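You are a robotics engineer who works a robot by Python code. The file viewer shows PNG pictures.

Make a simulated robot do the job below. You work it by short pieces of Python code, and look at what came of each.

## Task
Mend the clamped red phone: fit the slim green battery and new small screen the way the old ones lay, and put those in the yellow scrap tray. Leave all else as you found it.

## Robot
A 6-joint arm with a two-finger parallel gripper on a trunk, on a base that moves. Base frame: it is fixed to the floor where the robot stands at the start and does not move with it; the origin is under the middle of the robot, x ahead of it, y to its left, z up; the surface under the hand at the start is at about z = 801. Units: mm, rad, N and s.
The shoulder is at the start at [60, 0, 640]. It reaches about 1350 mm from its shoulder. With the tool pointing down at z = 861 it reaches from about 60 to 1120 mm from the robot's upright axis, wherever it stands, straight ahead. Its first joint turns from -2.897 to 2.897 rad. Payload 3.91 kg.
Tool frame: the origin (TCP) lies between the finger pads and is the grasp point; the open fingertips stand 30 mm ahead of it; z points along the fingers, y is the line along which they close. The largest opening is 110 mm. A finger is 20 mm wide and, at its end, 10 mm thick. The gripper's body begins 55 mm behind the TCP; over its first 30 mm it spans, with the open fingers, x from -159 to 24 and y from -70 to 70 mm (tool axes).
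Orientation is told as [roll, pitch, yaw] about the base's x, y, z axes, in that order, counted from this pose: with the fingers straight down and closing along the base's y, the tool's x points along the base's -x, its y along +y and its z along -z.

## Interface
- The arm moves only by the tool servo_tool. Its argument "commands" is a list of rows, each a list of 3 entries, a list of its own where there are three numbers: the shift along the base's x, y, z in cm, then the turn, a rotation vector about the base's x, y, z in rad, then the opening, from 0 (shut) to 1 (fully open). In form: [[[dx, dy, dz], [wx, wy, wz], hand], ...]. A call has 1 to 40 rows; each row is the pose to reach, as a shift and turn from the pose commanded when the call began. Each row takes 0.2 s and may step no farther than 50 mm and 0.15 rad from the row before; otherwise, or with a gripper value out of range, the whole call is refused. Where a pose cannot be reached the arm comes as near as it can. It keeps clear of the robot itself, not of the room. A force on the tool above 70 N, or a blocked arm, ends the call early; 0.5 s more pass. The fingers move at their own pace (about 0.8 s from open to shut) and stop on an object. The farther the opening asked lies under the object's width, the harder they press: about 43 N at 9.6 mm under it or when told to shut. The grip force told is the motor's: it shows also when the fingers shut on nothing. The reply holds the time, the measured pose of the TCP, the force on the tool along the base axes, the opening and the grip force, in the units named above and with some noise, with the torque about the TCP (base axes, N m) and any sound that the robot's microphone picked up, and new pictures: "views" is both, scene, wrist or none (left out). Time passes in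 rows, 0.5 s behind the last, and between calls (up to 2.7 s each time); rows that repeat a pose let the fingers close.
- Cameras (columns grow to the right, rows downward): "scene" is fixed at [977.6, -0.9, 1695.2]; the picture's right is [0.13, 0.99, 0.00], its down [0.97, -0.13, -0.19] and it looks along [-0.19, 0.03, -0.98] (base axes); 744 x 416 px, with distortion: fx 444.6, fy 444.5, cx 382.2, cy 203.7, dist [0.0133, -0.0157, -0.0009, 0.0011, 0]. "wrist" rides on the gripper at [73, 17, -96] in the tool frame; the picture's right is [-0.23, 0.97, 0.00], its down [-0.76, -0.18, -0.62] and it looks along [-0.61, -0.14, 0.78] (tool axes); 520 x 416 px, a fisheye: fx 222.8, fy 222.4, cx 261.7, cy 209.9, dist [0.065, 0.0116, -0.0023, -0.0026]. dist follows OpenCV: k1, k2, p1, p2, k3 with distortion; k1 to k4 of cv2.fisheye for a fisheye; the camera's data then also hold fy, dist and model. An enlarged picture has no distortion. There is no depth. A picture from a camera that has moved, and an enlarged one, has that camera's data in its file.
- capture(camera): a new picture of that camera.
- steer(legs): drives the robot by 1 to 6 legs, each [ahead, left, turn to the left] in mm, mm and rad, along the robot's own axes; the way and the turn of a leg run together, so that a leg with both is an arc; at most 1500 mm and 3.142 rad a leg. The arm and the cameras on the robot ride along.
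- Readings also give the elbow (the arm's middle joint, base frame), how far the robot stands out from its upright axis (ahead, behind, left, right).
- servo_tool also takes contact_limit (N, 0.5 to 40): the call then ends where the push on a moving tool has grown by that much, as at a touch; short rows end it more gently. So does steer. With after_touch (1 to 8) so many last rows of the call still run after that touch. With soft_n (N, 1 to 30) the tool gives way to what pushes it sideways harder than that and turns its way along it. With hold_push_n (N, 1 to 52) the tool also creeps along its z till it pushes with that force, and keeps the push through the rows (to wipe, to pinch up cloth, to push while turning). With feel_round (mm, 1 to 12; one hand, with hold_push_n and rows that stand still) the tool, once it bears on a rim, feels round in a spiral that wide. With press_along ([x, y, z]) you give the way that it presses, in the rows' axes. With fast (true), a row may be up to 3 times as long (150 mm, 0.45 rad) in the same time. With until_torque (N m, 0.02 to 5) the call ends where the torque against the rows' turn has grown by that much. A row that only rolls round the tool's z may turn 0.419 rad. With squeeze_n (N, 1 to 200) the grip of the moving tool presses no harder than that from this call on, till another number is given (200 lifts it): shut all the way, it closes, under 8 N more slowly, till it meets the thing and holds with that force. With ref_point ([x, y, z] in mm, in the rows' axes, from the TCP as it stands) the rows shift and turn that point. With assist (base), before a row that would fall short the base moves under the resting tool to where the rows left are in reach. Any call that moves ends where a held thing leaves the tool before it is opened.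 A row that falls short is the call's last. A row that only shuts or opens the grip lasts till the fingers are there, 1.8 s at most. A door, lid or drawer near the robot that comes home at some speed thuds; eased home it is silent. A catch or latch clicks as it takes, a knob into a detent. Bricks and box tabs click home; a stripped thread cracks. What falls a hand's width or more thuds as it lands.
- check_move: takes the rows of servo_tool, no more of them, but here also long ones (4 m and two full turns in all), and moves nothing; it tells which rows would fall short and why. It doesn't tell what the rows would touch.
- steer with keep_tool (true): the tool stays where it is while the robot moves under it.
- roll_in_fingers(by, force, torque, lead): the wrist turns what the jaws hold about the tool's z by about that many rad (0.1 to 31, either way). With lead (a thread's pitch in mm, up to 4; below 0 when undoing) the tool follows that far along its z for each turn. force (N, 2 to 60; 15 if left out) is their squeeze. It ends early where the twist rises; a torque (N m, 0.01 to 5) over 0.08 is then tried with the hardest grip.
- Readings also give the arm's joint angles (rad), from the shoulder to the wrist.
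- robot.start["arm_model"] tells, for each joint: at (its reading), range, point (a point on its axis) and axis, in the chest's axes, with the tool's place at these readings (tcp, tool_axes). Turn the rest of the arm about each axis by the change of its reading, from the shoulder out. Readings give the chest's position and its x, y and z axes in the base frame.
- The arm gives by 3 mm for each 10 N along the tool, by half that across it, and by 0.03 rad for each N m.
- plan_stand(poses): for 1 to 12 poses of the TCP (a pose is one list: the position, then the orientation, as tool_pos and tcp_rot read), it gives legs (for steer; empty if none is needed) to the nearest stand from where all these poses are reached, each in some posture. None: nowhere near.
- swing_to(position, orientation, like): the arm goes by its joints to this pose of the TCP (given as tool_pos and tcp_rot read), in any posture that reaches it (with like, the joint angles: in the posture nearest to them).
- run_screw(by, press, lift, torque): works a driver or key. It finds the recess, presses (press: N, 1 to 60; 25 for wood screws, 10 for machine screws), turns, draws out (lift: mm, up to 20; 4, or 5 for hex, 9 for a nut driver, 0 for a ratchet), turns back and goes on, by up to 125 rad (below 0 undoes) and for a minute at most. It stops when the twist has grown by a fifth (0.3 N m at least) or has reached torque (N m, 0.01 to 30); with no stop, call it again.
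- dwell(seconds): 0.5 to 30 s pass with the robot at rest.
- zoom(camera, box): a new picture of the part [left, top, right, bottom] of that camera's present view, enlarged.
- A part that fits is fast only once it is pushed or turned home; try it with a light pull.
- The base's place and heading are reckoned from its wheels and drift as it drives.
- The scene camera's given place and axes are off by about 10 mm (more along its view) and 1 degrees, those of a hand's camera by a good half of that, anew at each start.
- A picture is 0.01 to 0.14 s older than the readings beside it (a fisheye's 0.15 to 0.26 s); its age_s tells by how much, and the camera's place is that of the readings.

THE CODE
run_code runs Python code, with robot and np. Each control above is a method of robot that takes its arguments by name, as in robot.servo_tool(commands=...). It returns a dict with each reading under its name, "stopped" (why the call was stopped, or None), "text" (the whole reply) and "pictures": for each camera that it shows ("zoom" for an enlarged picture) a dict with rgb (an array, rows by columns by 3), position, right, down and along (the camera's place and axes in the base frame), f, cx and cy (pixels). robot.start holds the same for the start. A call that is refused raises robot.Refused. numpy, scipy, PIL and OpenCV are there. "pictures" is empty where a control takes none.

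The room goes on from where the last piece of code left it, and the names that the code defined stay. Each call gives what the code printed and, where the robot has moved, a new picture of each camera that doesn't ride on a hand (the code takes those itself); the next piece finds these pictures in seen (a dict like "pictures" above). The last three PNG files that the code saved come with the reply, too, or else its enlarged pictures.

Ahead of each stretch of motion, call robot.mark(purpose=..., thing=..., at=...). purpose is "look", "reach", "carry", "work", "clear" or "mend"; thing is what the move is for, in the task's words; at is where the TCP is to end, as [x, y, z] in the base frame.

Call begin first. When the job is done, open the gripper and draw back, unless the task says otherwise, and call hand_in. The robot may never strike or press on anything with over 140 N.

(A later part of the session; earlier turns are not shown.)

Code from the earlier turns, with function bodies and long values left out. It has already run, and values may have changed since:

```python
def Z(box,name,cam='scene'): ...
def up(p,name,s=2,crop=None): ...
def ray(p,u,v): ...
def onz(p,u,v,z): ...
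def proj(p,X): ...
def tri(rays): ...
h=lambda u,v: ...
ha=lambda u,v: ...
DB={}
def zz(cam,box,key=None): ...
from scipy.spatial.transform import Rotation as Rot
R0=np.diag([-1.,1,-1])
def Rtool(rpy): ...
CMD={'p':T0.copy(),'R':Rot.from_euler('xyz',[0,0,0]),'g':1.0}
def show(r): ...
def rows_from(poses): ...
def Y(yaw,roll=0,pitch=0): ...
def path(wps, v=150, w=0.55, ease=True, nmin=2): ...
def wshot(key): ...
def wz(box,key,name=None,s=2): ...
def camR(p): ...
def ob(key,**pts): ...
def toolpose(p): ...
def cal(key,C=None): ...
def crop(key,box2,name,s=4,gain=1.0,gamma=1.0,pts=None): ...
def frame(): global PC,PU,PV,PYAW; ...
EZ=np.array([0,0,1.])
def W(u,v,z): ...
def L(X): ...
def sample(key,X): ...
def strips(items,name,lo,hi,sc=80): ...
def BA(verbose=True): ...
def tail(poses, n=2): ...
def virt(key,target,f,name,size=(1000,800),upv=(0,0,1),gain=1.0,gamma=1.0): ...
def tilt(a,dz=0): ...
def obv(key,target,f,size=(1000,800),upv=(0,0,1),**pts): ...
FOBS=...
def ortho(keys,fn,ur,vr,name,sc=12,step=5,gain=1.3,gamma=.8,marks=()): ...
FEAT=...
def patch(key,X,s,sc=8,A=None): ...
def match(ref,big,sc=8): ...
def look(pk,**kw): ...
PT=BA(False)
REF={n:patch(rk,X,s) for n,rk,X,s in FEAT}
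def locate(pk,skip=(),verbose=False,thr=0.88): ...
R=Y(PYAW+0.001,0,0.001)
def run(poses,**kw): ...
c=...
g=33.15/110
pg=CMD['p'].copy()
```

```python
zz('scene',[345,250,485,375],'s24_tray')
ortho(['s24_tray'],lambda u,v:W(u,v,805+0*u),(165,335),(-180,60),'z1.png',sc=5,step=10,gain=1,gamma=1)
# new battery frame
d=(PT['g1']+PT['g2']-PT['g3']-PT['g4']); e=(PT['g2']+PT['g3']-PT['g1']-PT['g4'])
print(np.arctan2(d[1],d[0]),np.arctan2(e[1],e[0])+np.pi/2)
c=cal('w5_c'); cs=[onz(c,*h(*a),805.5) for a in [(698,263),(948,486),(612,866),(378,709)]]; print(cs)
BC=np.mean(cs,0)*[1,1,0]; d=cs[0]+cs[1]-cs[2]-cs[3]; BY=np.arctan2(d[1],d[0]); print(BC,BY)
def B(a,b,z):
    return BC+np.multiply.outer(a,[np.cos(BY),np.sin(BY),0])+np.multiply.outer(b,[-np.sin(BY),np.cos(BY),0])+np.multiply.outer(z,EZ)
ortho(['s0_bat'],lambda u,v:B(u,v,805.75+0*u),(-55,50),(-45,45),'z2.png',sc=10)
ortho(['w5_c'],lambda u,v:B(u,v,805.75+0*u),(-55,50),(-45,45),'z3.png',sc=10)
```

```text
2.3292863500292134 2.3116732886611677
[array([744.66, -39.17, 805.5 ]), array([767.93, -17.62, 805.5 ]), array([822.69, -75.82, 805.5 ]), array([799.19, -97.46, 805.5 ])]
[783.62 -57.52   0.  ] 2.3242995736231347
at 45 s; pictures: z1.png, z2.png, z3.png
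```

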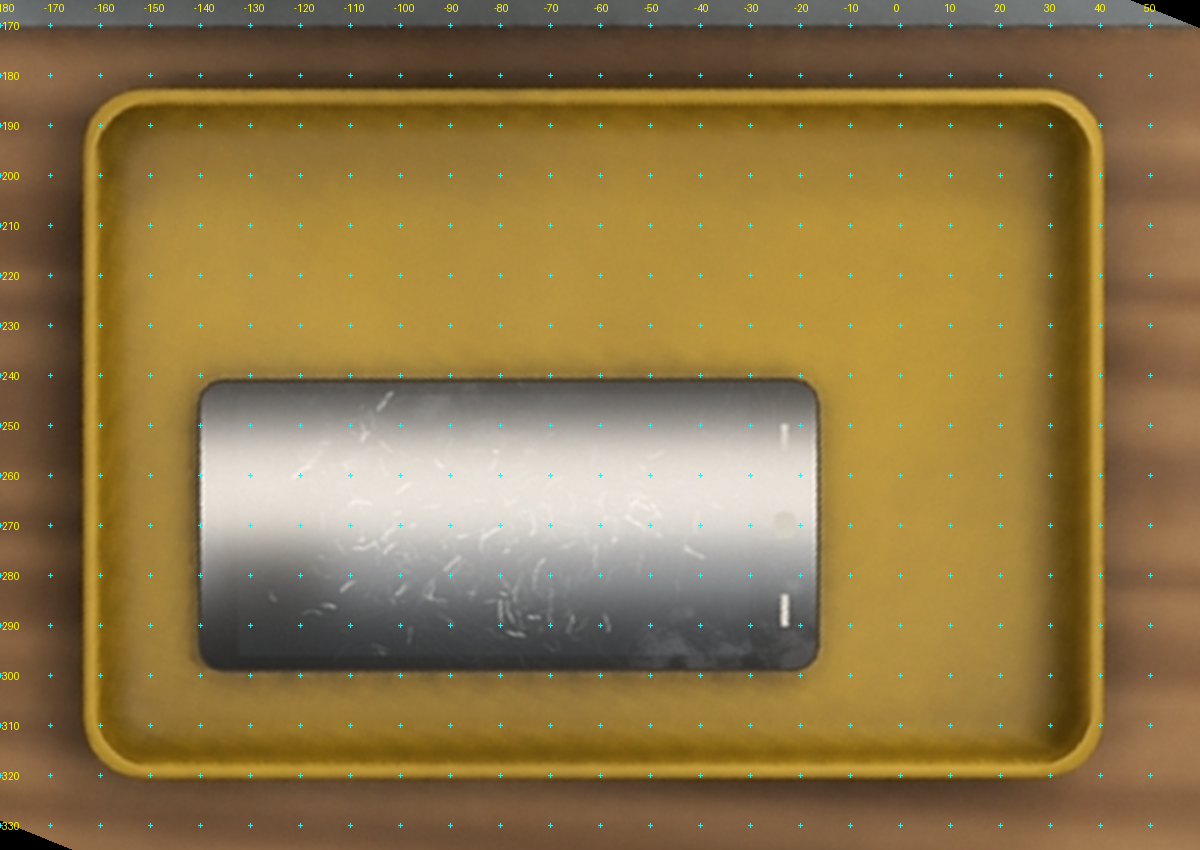

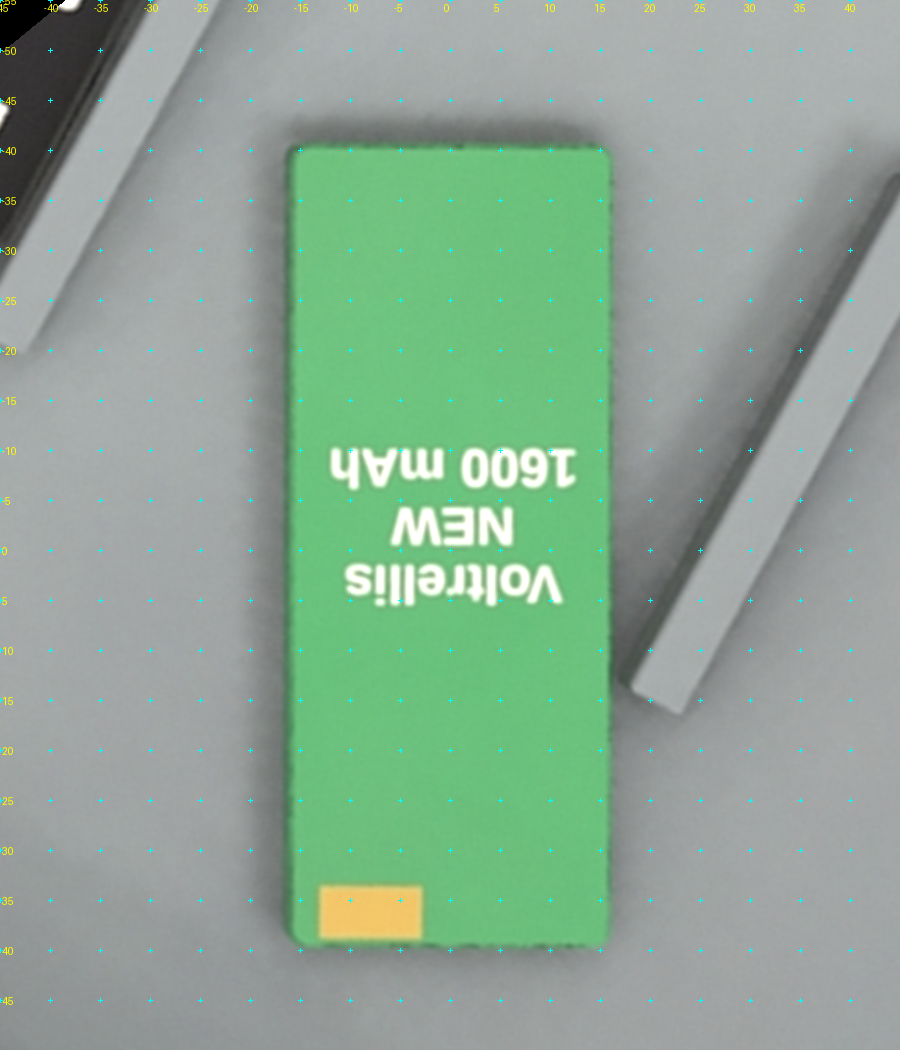

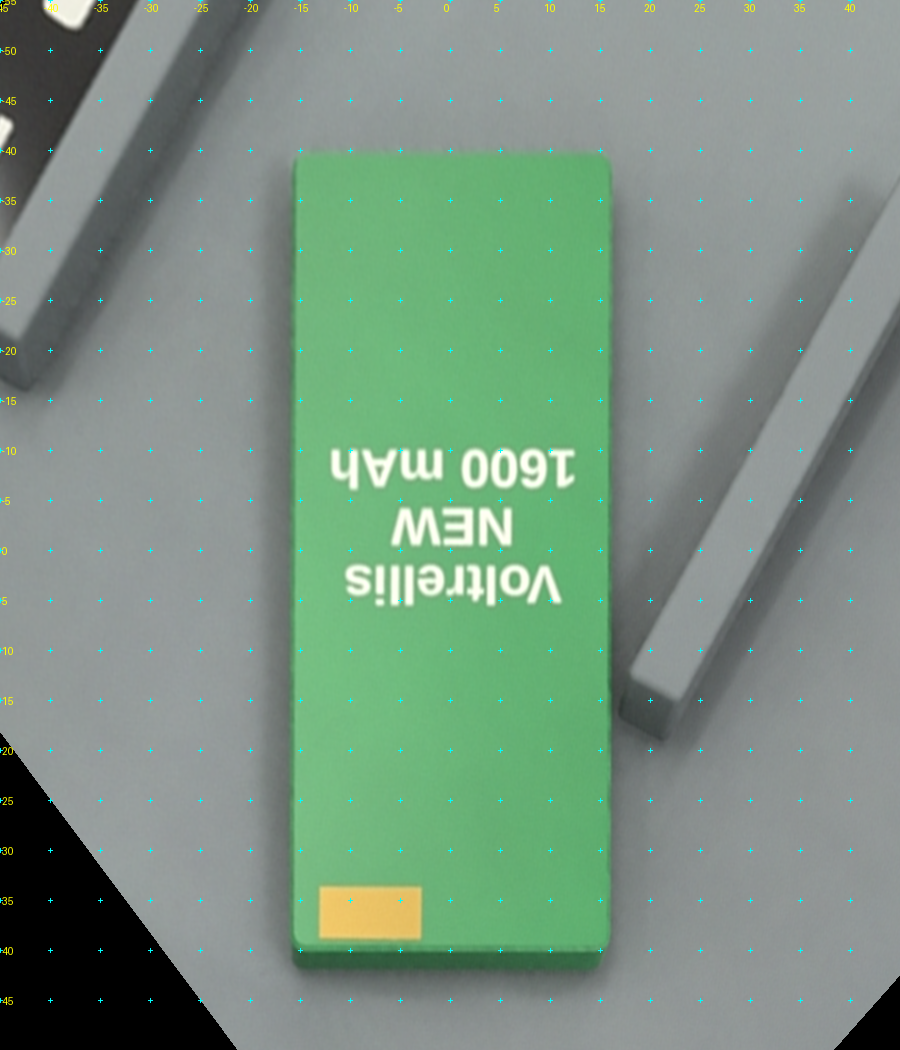

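```python
robot.mark(purpose='carry',thing='old battery',at=list(W(220.5,-70.,836.)))
YB=PYAW+np.pi/2
ps=tail(path([(W(12.,-5.,885.),Y(PYAW+0.08),None),(W(205.,-65.,882.),Y(YB-0.05),None),(W(220.5,-70.,862.),Y(YB),None),(W(220.5,-70.,841.),Y(YB),None)],v=150,w=0.7))
r=run(ps)
r=run([(W(220.5,-70.,z),Y(YB),0.) for z in (838.5,836.8,835.6)],contact_limit=2)
p=wshot('w25'); up(p,'z1.png',2); print(L(toolpose(p)[0]))
```

```text
t 48.5 pos [1011.0, 47.8, 841.3] rot [-0.003, 0.003, 1.818] F [-0.1, -0.1, -0.3] T [0.0, 0.01, 0.01] w 31.0 gf 16.5 stop None
   > joints allow a turn about the tool's z of: [4.712, -1.222]
   q [-0.051, 0.653, 0.0, 1.059, -0.003, 1.422, -1.766]
t 50.0 pos [1010.7, 47.5, 836.6] rot [-0.002, 0.004, 1.817] F [0.2, -0.9, 1.6] T [0.01, -0.04, -0.02] w 31.0 gf 17.0 stop stopped in row 3: the force on the tool changed by as much as was asked; the commanded pose now lies on the row's line, as far along as the tool got
   > joints allow a turn about the tool's z of: [4.712, -1.222]
   > stopped in row 3: the force on the tool changed by as much as was asked; the commanded pose now lies on the row's line, as far along as the tool got
   q [-0.051, 0.654, 0.0, 1.063, -0.003, 1.415, -1.766]
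[219.15 -68.71 837.14]
at 50 s; pictures: scene, z1.png
```

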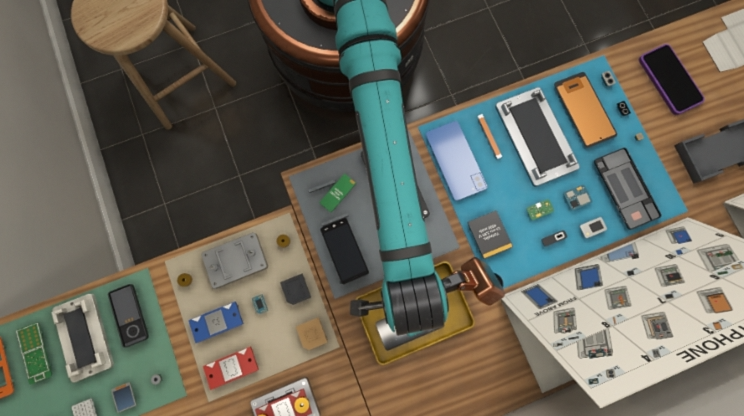

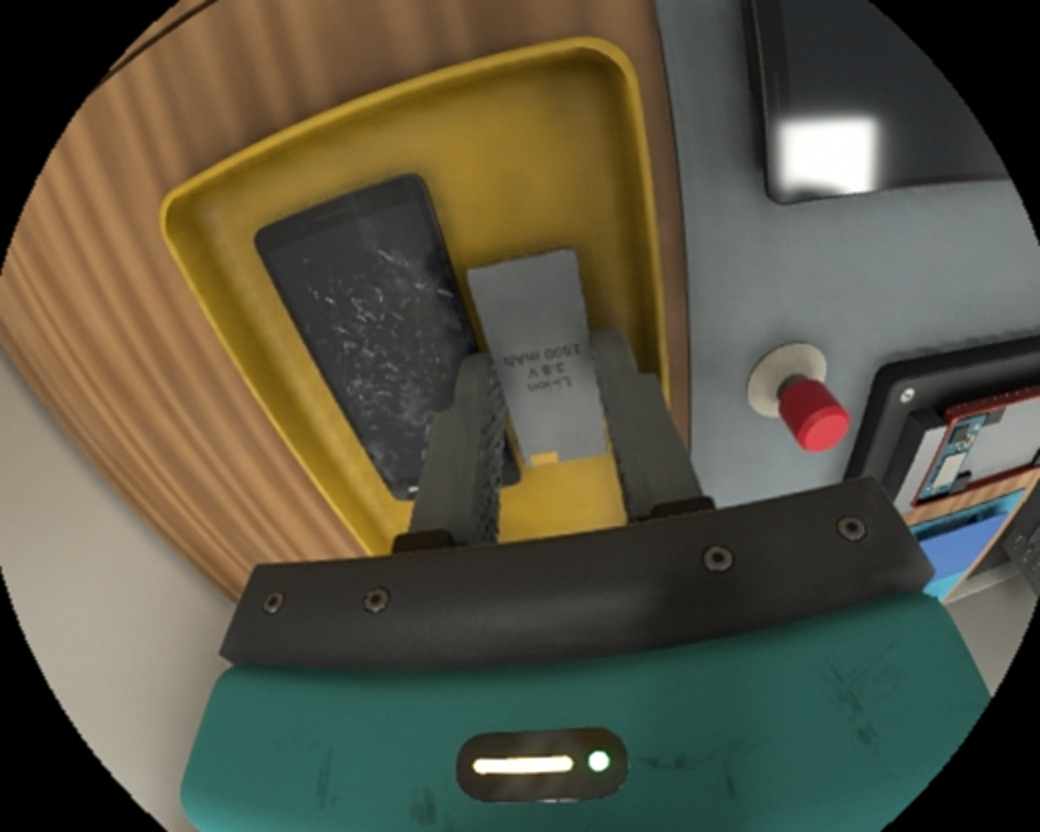

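```python
g=35.3/110; p0=CMD['p'].copy(); R=Y(YB)
robot.mark(purpose='clear',thing='old battery',at=list(p0+[0,0,22]))
r=run([(p0+[0,0,0.5],R,g),(p0+[0,0,1],R,g),(p0+[0,0,8],R,g),(p0+[0,0,22],R,g)])
robot.mark(purpose='reach',thing='slim green battery',at=list(B(-16.5,-0.5,832.1)))
r=run(tail(path([(W(200.,-75.,876.),Y(YB+0.05),None),(B(-30.,-8.,868.),Y(BY-0.02),None),(B(-21.,-0.5,852.),Y(BY),None),(B(-20.,-0.5,842.),Y(BY),None)],v=160,w=0.7),3))
p=wshot('w26'); up(p,'z1.png',2); wz([205,130,345,270],'w26_a','z2.png'); wz([45,35,200,190],'w26_b'); wz([120,170,220,270],'w26_c')
```

```text
t 51.7 pos [1011.7, 49.0, 858.1] rot [-0.002, 0.004, 1.827] F [-0.8, 0.5, 0.0] T [-0.01, 0.01, -0.01] w 35.3 gf 0.0 stop None
   > joints allow a turn about the tool's z of: [4.712, -1.222]
   q [-0.051, 0.653, 0.0, 1.026, -0.003, 1.454, -1.773]
t 54.7 pos [797.5, -73.3, 840.2] rot [-0.004, -0.001, 2.324] F [-0.7, 1.2, 0.7] T [0.04, -0.05, 0.02] w 35.3 gf 0.3 stop None
   > joints allow a turn about the tool's z of: [5.411, -0.524]
   q [0.101, 0.278, 0.0, 1.649, 0.005, 1.21, -2.426]
at 55 s; pictures: scene, z1.png, z2.png
```

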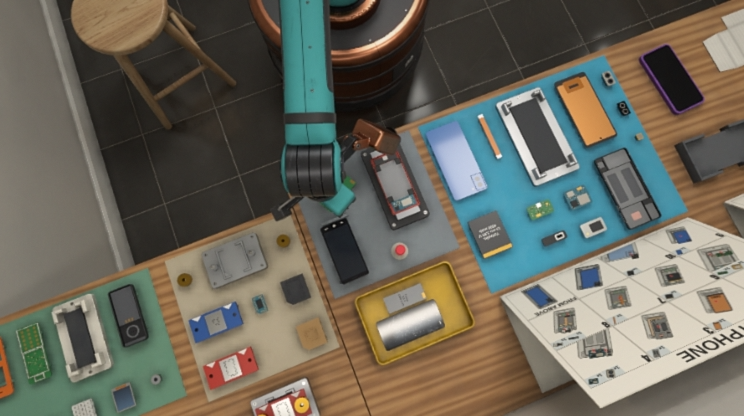

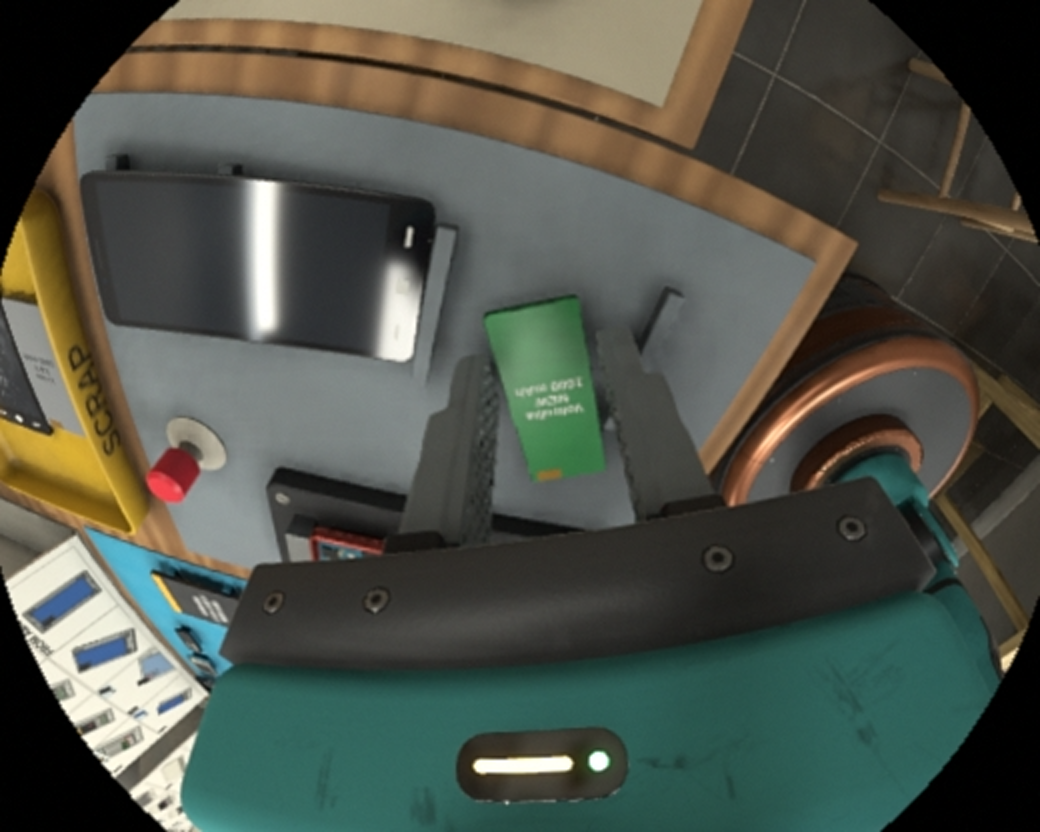

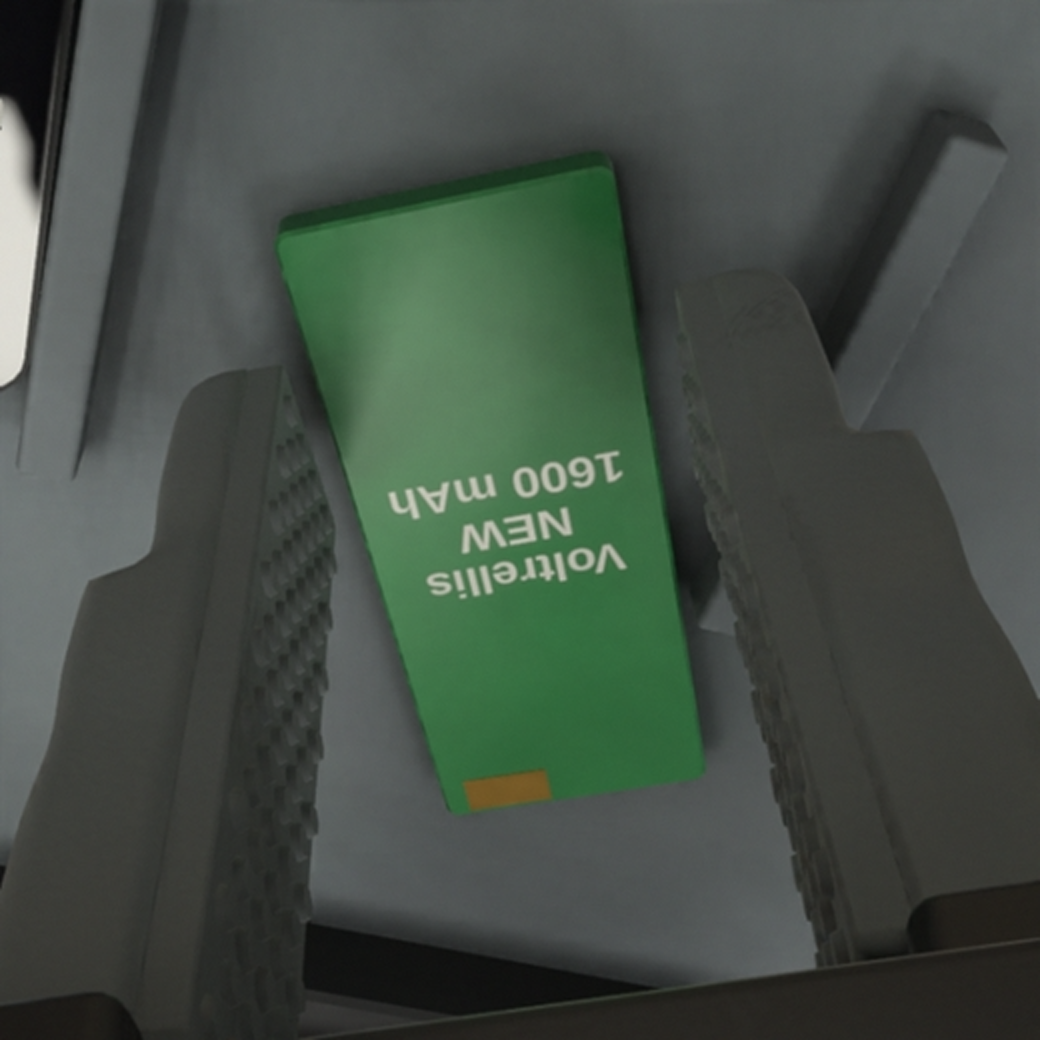

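```python
zz('scene',[355,135,430,205],'s26_ph1'); zz('scene',[365,170,440,240],'s26_ph2')
ortho(['s26_ph2','s26_ph1'],lambda u,v:W(u,v,824.5+0*u),(-68,68),(-36,36),'z1.png',sc=8)
def LB(X):
    X=np.array(X)-BC; return np.array([X@[np.cos(BY),np.sin(BY),0],X@[-np.sin(BY),np.cos(BY),0],X[2]])
FEAT+=[('btxt1','w5_c',B(-7.,-7.,805.75),5),('btxt2','w5_c',B(2.,7.,805.75),5),('bpad','w5_c',B(34.,-4.,805.75),3.5),('ndL','w2_b',PT['ndL'],4)]
for n,rk,X,s in FEAT[-4:]: REF[n]=patch(rk,X,s)
wz([175,90,265,180],'w26_d')
T,Rt=locate('w26',verbose=True,thr=0.8); print(LB(T+Rt@[0,0,30]),Rot.from_matrix(Rt@R0).as_euler('xyz')[2]-BY)
ortho(['w26_a'],lambda u,v:B(u,v,805.75+0*u),(-55,50),(-45,45),'z2.png',sc=10)
virt('w26_b',W(95.,-165.,808.),1100,'z3.png',gain=1.5,gamma=.7)
```

```text
[('sFR', 0.81, [0.6, -0.1]), ('ndR', 0.96, [0.2, 0.0]), ('ndR', 0.98, [-0.1, -1.0]), ('btxt1', 0.99, [-0.1, 0.6]), ('btxt2', 1.0, [-0.3, 0.5]), ('bpad', 0.93, [0.0, 0.2])]
w26 6 tool [ -17.99 -134.55  842.76] tip [ -17.92 -134.42  812.76] rpy-phone mrad [  -4.14   -2.82 2071.18] cmd [ -16.68 -132.03  842.  ] vs reading [-0.3  -0.79  2.13]
[-21.49   1.73 812.76] -0.0011273454978164565
at 55 s; pictures: z1.png, z2.png, z3.png
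```

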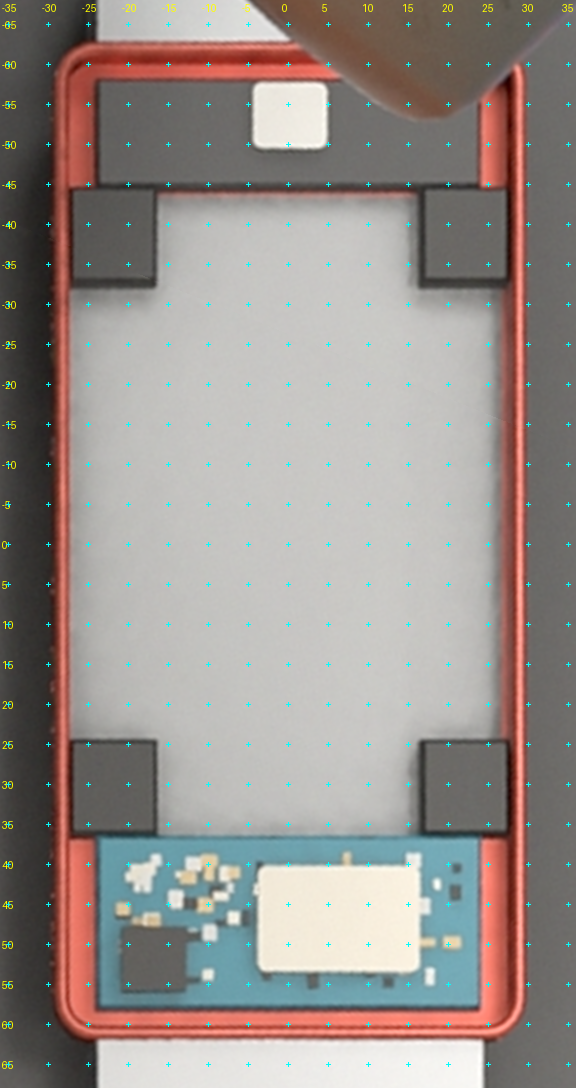

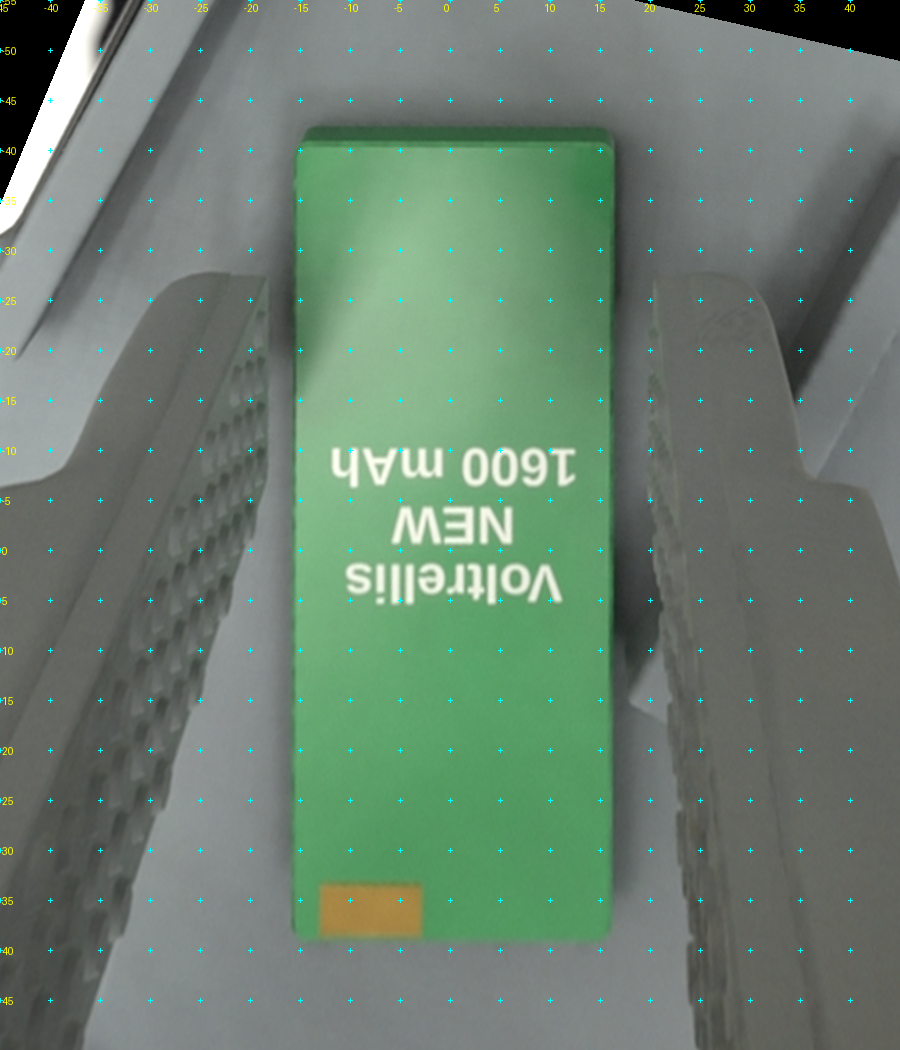

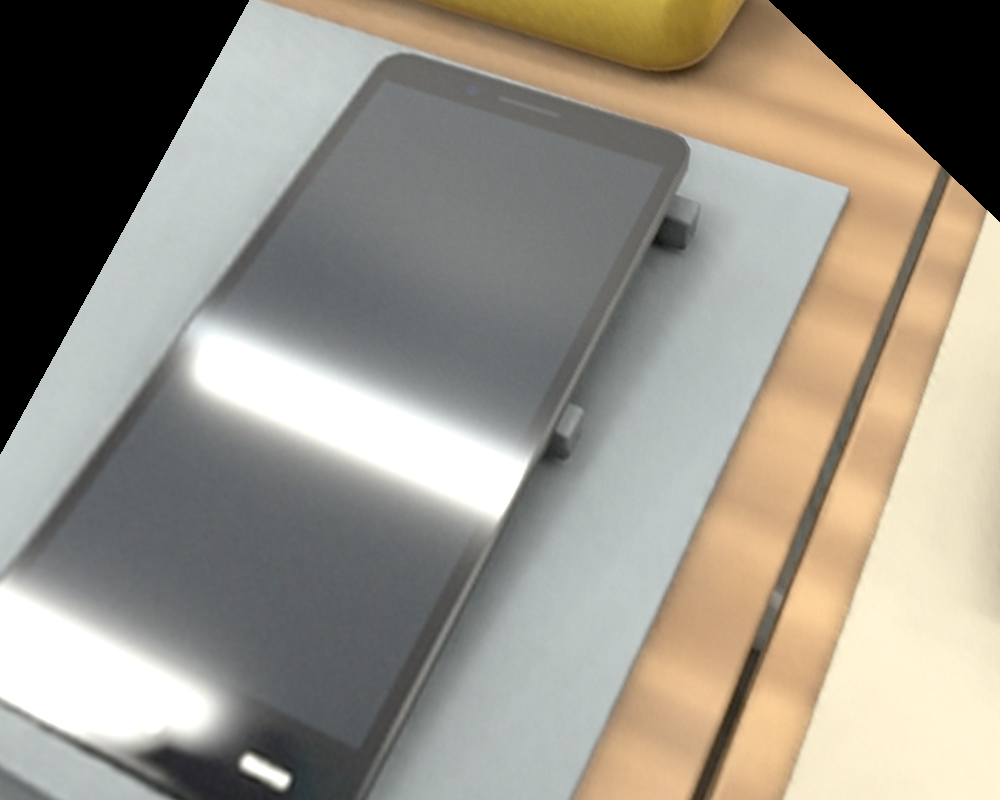

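```python
R=Y(BY+0.001,0.003,0.001)
r=run([(B(-18.,-1.7,840.3),R,g),(B(-17.2,-2.1,839.2),R,g),(B(-17.1,-2.1,839.),R,g)])
def lookB(pk):
    wshot(pk); wz([205,130,345,270],pk+'_a'); wz([175,90,265,180],pk+'_d'); wz([120,200,190,270],pk+'_c')
    T,Rt=locate(pk,verbose=True,thr=0.78); print('B tip',LB(T+Rt@[0,0,30]),Rot.from_matrix(Rt@R0).as_euler('xyz')[2]-BY); return T,Rt
T,Rt=lookB('w27'); up(DB['w27_a'],'z1.png',2)
```

```text
t 55.6 pos [795.1, -70.4, 837.8] rot [0.002, 0.001, 2.323] F [0.1, 0.6, -0.9] T [0.0, -0.03, -0.03] w 35.3 gf 0.0 stop None
   > joints allow a turn about the tool's z of: [5.411, -0.524]
   q [0.094, 0.278, 0.0, 1.655, -0.005, 1.206, -2.416]
[('sFR', 0.82, [0.4, -0.1]), ('ndR', 0.98, [-0.1, -0.9]), ('btxt1', 0.98, [-0.0, 0.6]), ('btxt2', 1.0, [-0.2, 0.5]), ('bpad', 0.95, [-0.1, 0.3])]
w27 5 tool [ -17.96 -130.98  839.04] tip [ -18.07 -131.05  809.04] rpy-phone mrad [   4.21    0.61 2070.73] cmd [ -16.67 -128.72  839.  ] vs reading [ 0.15 -0.52  0.67]
B tip [-18.47   0.24 809.04] -0.0015829051681128803
at 56 s; pictures: scene, z1.png
```

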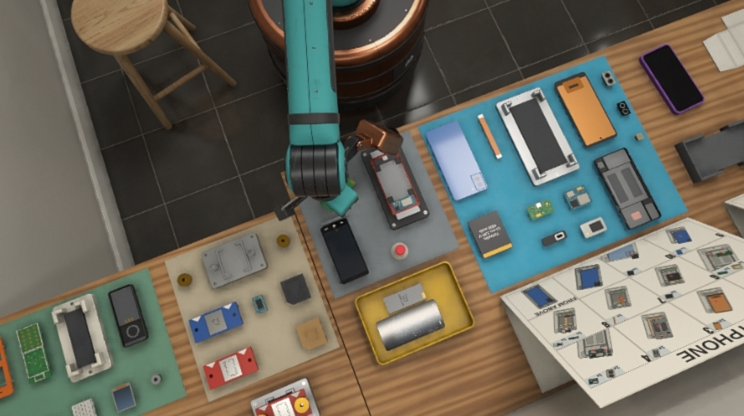

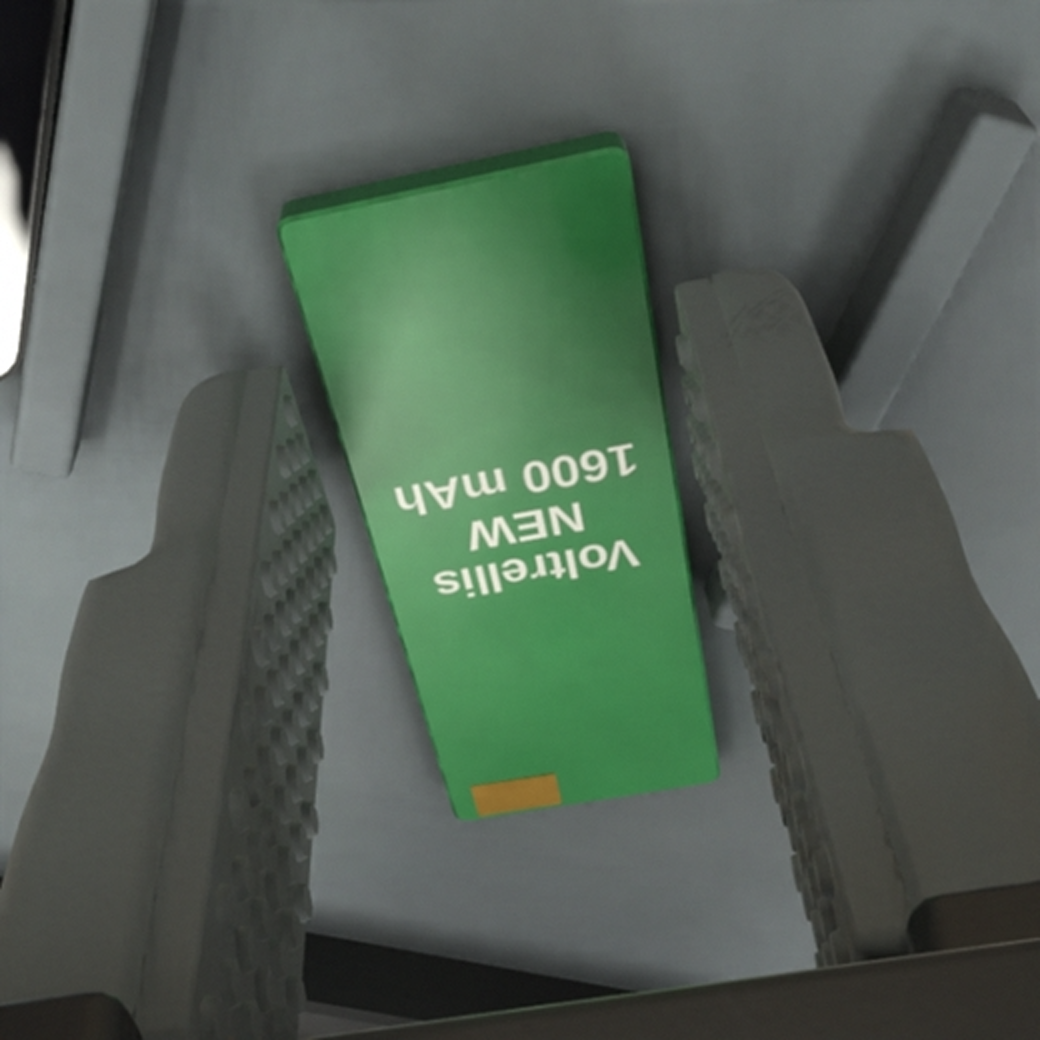

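```python
R=Y(BY+0.001,0.001,0.001)
r=run([(B(a,b,z),R,g) for a,b,z in ((-17.1,-2.2,837.3),(-17.1,-2.2,835.3),(-16.6,-2.3,833.5),(-15.7,-2.5,832.5),(-15.3,-2.5,832.3))],contact_limit=3)
T,Rt=lookB('w28'); up(DB['w28_a'],'z1.png',2)
```

```text
t 57.0 pos [795.3, -67.7, 832.9] rot [0.002, 0.003, 2.323] F [-0.2, -0.5, -0.9] T [0.02, -0.03, -0.01] w 35.3 gf 0.1 stop None
   > joints allow a turn about the tool's z of: [5.411, -0.524]
   q [0.091, 0.279, 0.0, 1.665, -0.005, 1.194, -2.412]
[('sFR', 0.82, [0.3, -0.2]), ('ndR', 0.98, [-0.3, -0.3]), ('btxt1', 0.98, [0.4, 0.5]), ('btxt2', 0.99, [-0.1, 0.2]), ('bpad', 0.94, [-0.2, 0.2])]
w28 5 tool [ -17.33 -129.02  832.77] tip [ -17.4  -129.15  802.77] rpy-phone mrad [   4.11    2.55 2070.85] cmd [ -17.19 -126.95  832.3 ] vs reading [ 1.38 -1.72 -0.03]
B tip [-17.12  -1.26 802.77] -0.001455677935311872
at 57 s; pictures: scene, z1.png
```

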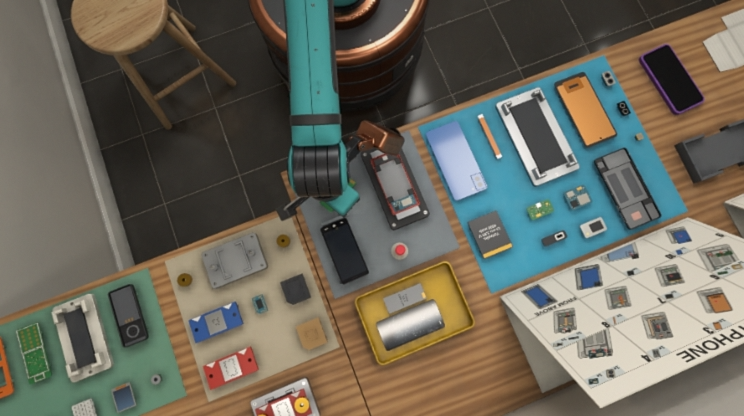

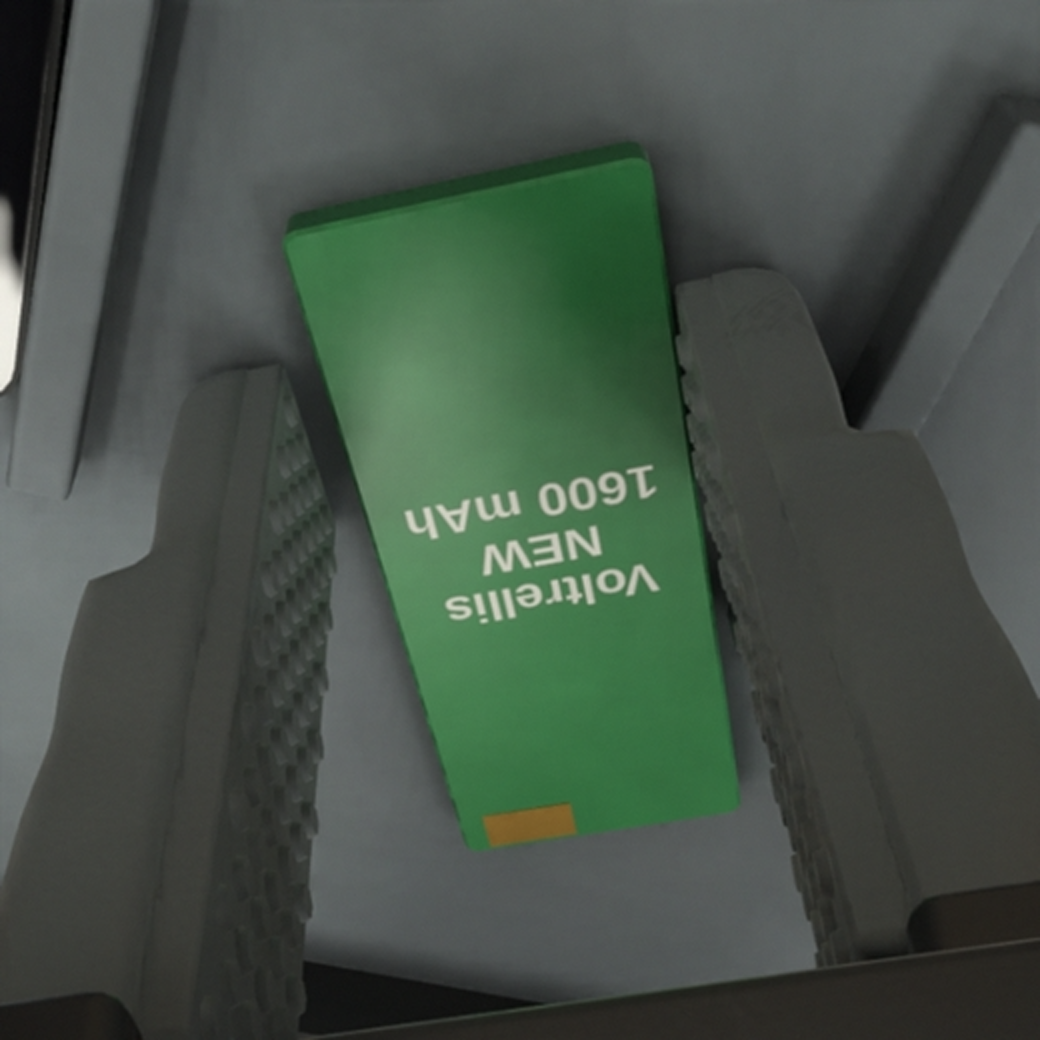

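```python
pg=B(-14.6,-2.3,832.2)
r=run([(pg,R,g),(pg,R,0.)],squeeze_n=25)
wshot('w29'); wz([205,130,345,270],'w29_a','z1.png')
robot.mark(purpose='carry',thing='slim green battery',at=list(W(-19.,0.,853.)))
r=run([(pg+[0,0,z],R,0.) for z in (2,7,14,20)])
wshot('w30'); wz([205,130,345,270],'w30_a','z2.png')
```

```text
t 57.8 pos [794.1, -67.4, 831.7] rot [0.0, 0.003, 2.323] F [-0.4, -0.5, 1.4] T [-0.04, -0.06, 0.01] w 31.1 gf 24.1 stop None
   > joints allow a turn about the tool's z of: [5.411, -0.524]
   q [0.091, 0.278, 0.0, 1.667, -0.003, 1.192, -2.412]
t 59.0 pos [794.6, -68.9, 851.1] rot [0.002, 0.001, 2.323] F [1.0, -0.7, -0.7] T [0.02, -0.03, 0.02] w 31.1 gf 24.2 stop None
   > joints allow a turn about the tool's z of: [5.411, -0.524]
   q [0.091, 0.267, 0.0, 1.644, -0.003, 1.227, -2.414]
at 59 s; pictures: scene, z1.png, z2.png
```

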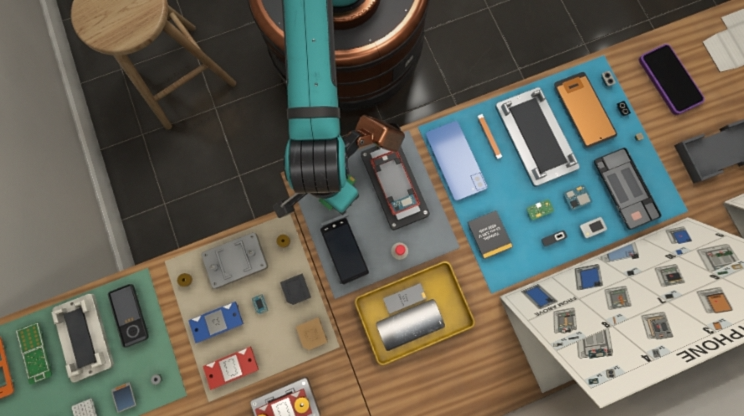

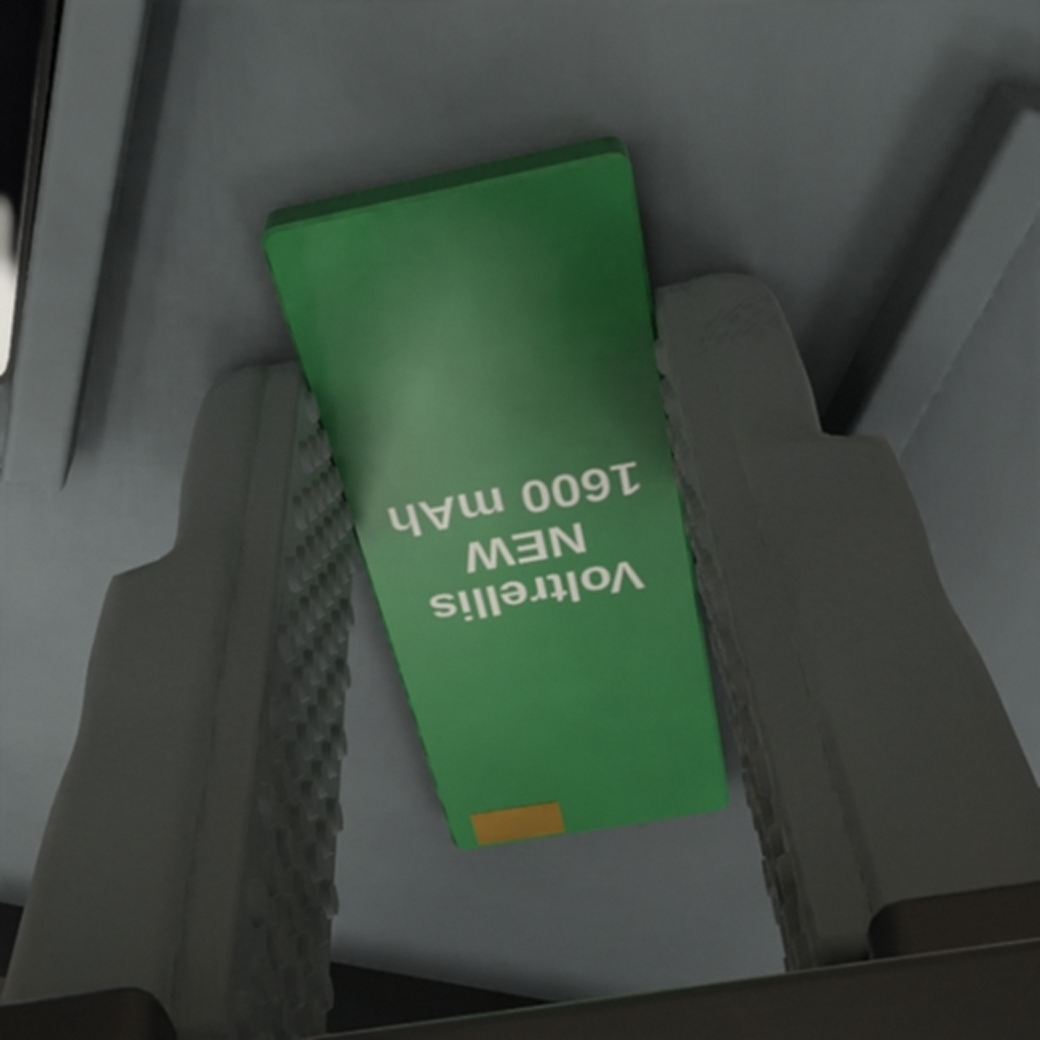

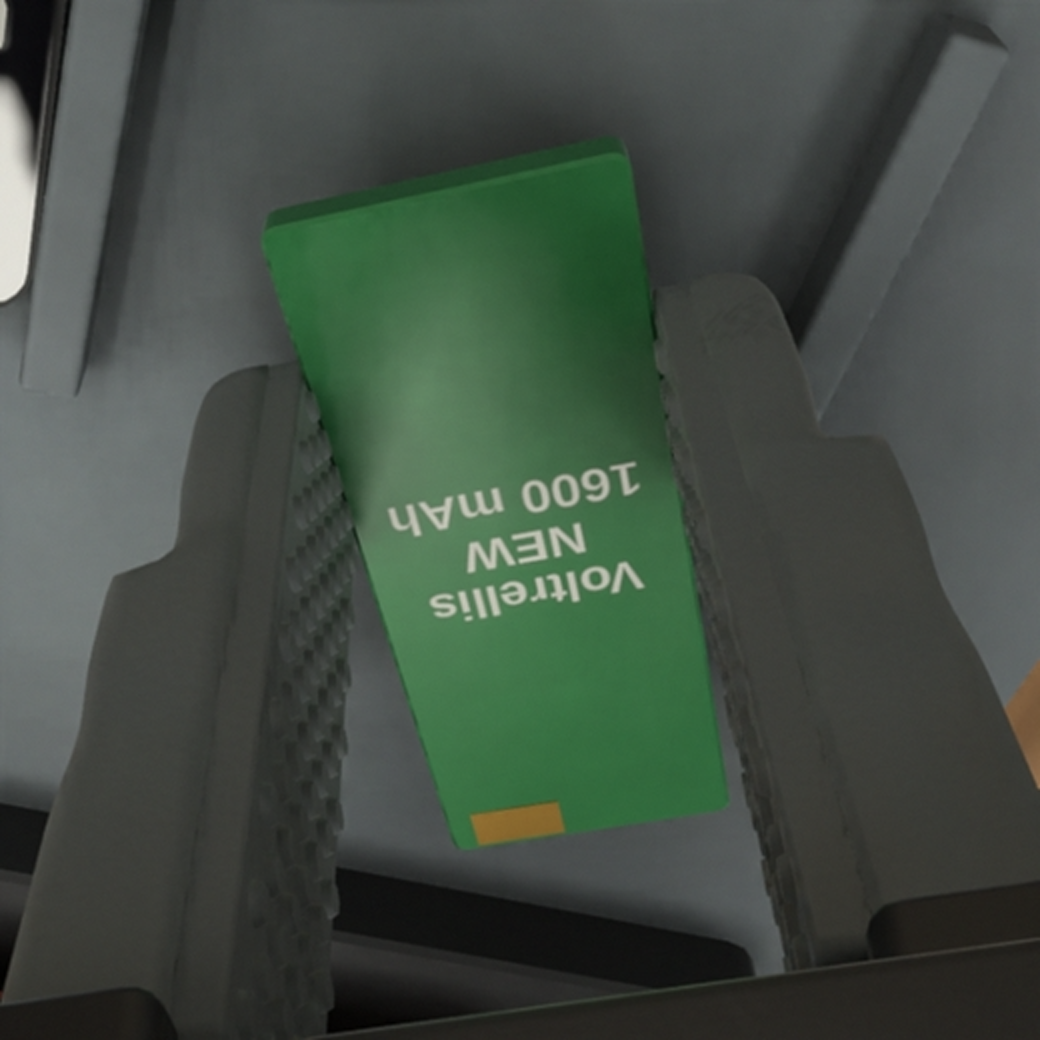

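```python
def TF(key,zt):
    c=cal(key)
    return lambda u,v: c['T']+np.multiply.outer(-u,c['Rt'][:,0])+np.multiply.outer(v,c['Rt'][:,1])+zt*c['Rt'][:,2]
def intool(key,uv2,zt):
    c=cal(key); oo,d=ray(c,*h(*uv2)); ot=c['Rt'].T@(oo-c['T']); dt=c['Rt'].T@d; return (ot+dt*(zt-ot[2])/dt[2])*[-1,1,1]
for o in [(447,757),(539,744),(533,710),(441,725)]: print('old',intool('w24_a',o,26.36))
for o in [(477,845),(565,832),(559,802),(471,815)]: print('new',intool('w30_a',o,26.36))
fo=TF('w24_a',26.36); fn=TF('w30_a',26.36)
strips([('old L',"w24_a",lambda t,s:fo(-34+12*s,t)),('old R',"w24_a",lambda t,s:fo(-34+12*s,-t)),('new L near','w30_a',lambda t,s:fn(-21+7*s,t)),('new R near','w30_a',lambda t,s:fn(-21+7*s,-t)),('new L far','w30_a',lambda t,s:fn(42+10*s,t)),('new R far','w30_a',lambda t,s:fn(42+10*s,-t)),('old L far',"w24_a",lambda t,s:fo(33+5*s,t)),('old R far',"w24_a",lambda t,s:fo(33+5*s,-t))],'z1.png',12,20,sc=100)
strips([('old N',"w24_a",lambda t,s:fo(-t-15,-12+10*s)),('new N','w30_a',lambda t,s:fn(-t,-12+10*s)),('old F',"w24_a",lambda t,s:fo(t+17,0+10*s)),('new F','w30_a',lambda t,s:fn(t+32,0+10*s)),('old Fpad',"w24_a",lambda t,s:fo(t+17,-11+6*s)),('new Fpad','w30_a',lambda t,s:fn(t+32,-11+6*s))],'z2.png',16,28,sc=100)
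```

```text
old [ 40.02 -13.48  26.36]
old [40.29 -3.22 26.36]
old [35.17 -2.96 26.36]
old [ 35.15 -13.09  26.36]
new [ 54.7  -13.08  26.36]
new [54.77 -2.75 26.36]
new [49.74 -2.59 26.36]
new [ 49.63 -12.75  26.36]
at 59 s; pictures: z1.png, z2.png
```

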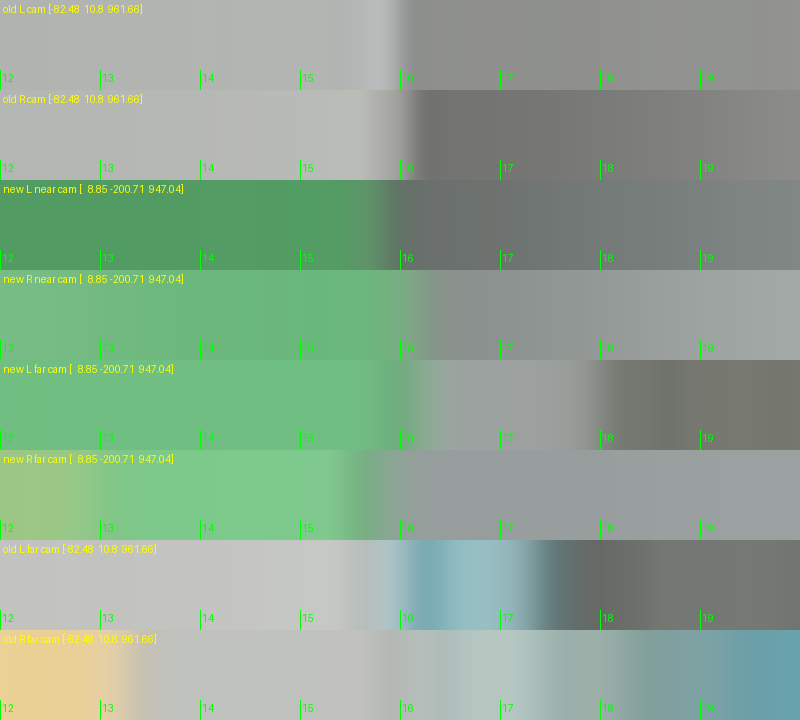

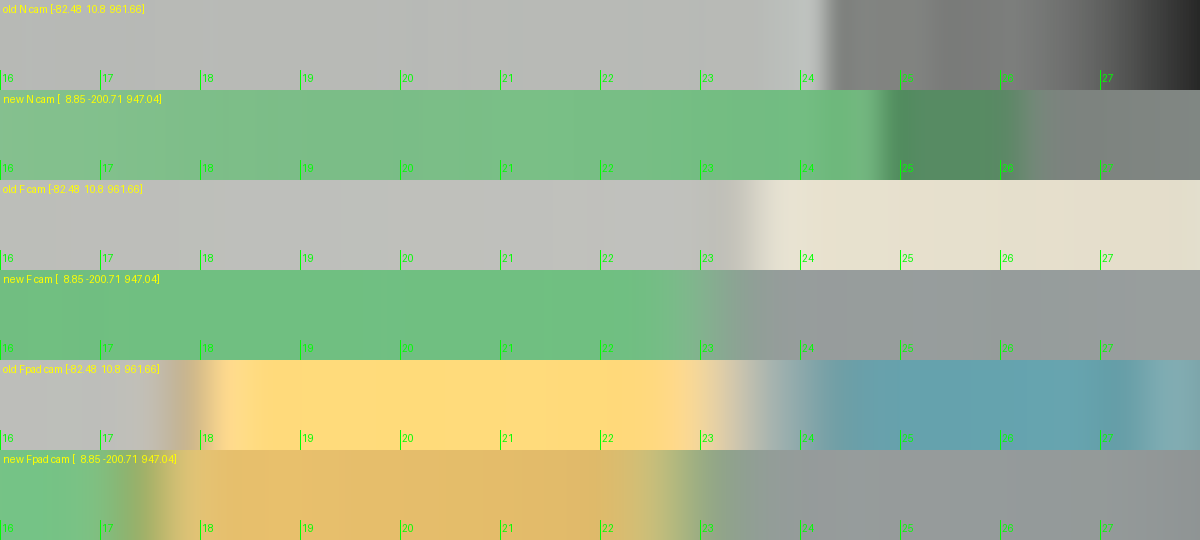

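```python
R=Y(PYAW-0.007,0,0.0)
ps=tail(path([(W(-17.,-112.,876.),Y(BY-0.25),None),(W(-18.9,-6.,877.),Y(PYAW+0.08),None),(W(-18.9,-0.3,868.),R,None),(W(-18.9,-0.3,859.),R,None)],v=80,w=0.7),3)
r=run(ps)
def batpose(T,Rt):
    n=L(T+Rt@[24.8,-0.25,26.36]); f=L(T+Rt@[-55.1,0.3,26.36])
    print('battery near',n,'far',f,' err u %.2f v %.2f (near %.2f far %.2f) above seat %.2f'%(n[0]+44.35,(n[1]+f[1])/2,n[1],f[1],(n[2]+f[2])/2-826.7))
T,Rt=look('w31',verbose=True); batpose(T,Rt); up(DB['w31_a'],'z1.png',2)
```

```text
t 63.4 pos [762.0, 55.0, 857.3] rot [-0.001, -0.002, 0.249] F [-0.9, -0.3, -0.1] T [-0.01, -0.01, -0.01] w 31.1 gf 24.2 stop None
   > joints allow a turn about the tool's z of: [3.142, -2.793]
   q [-0.079, 0.211, 0.0, 1.709, 0.0, 1.216, -0.171]
[('sNL', 1.0, [-0.1, -0.0]), ('sNR', 0.99, [0.1, 0.2]), ('jNL', 0.99, [-0.1, 0.0]), ('jNR', 0.99, [-0.0, 0.0]), ('sq', 0.91, [-0.3, -0.7]), ('shield', 0.98, [0.6, 0.7]), ('nhome', 0.99, [0.0, -0.0]), ('ndR', 0.99, [0.0, -0.2]), ('ndL', 0.99, [-0.1, 0.1])]
w31 9 tool [-19.94  -0.66 858.53] tip [-19.86  -0.67 828.53] rpy-phone mrad [-0.28 -2.67 -2.56] cmd [-18.9  -0.3 859. ] vs reading [-0.99 -0.68  0.95]
battery near [-44.67  -0.85 832.1 ] far [ 35.23  -0.51 832.32]  err u -0.32 v -0.68 (near -0.85 far -0.51) above seat 5.51
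at 63 s; pictures: scene, z1.png
```

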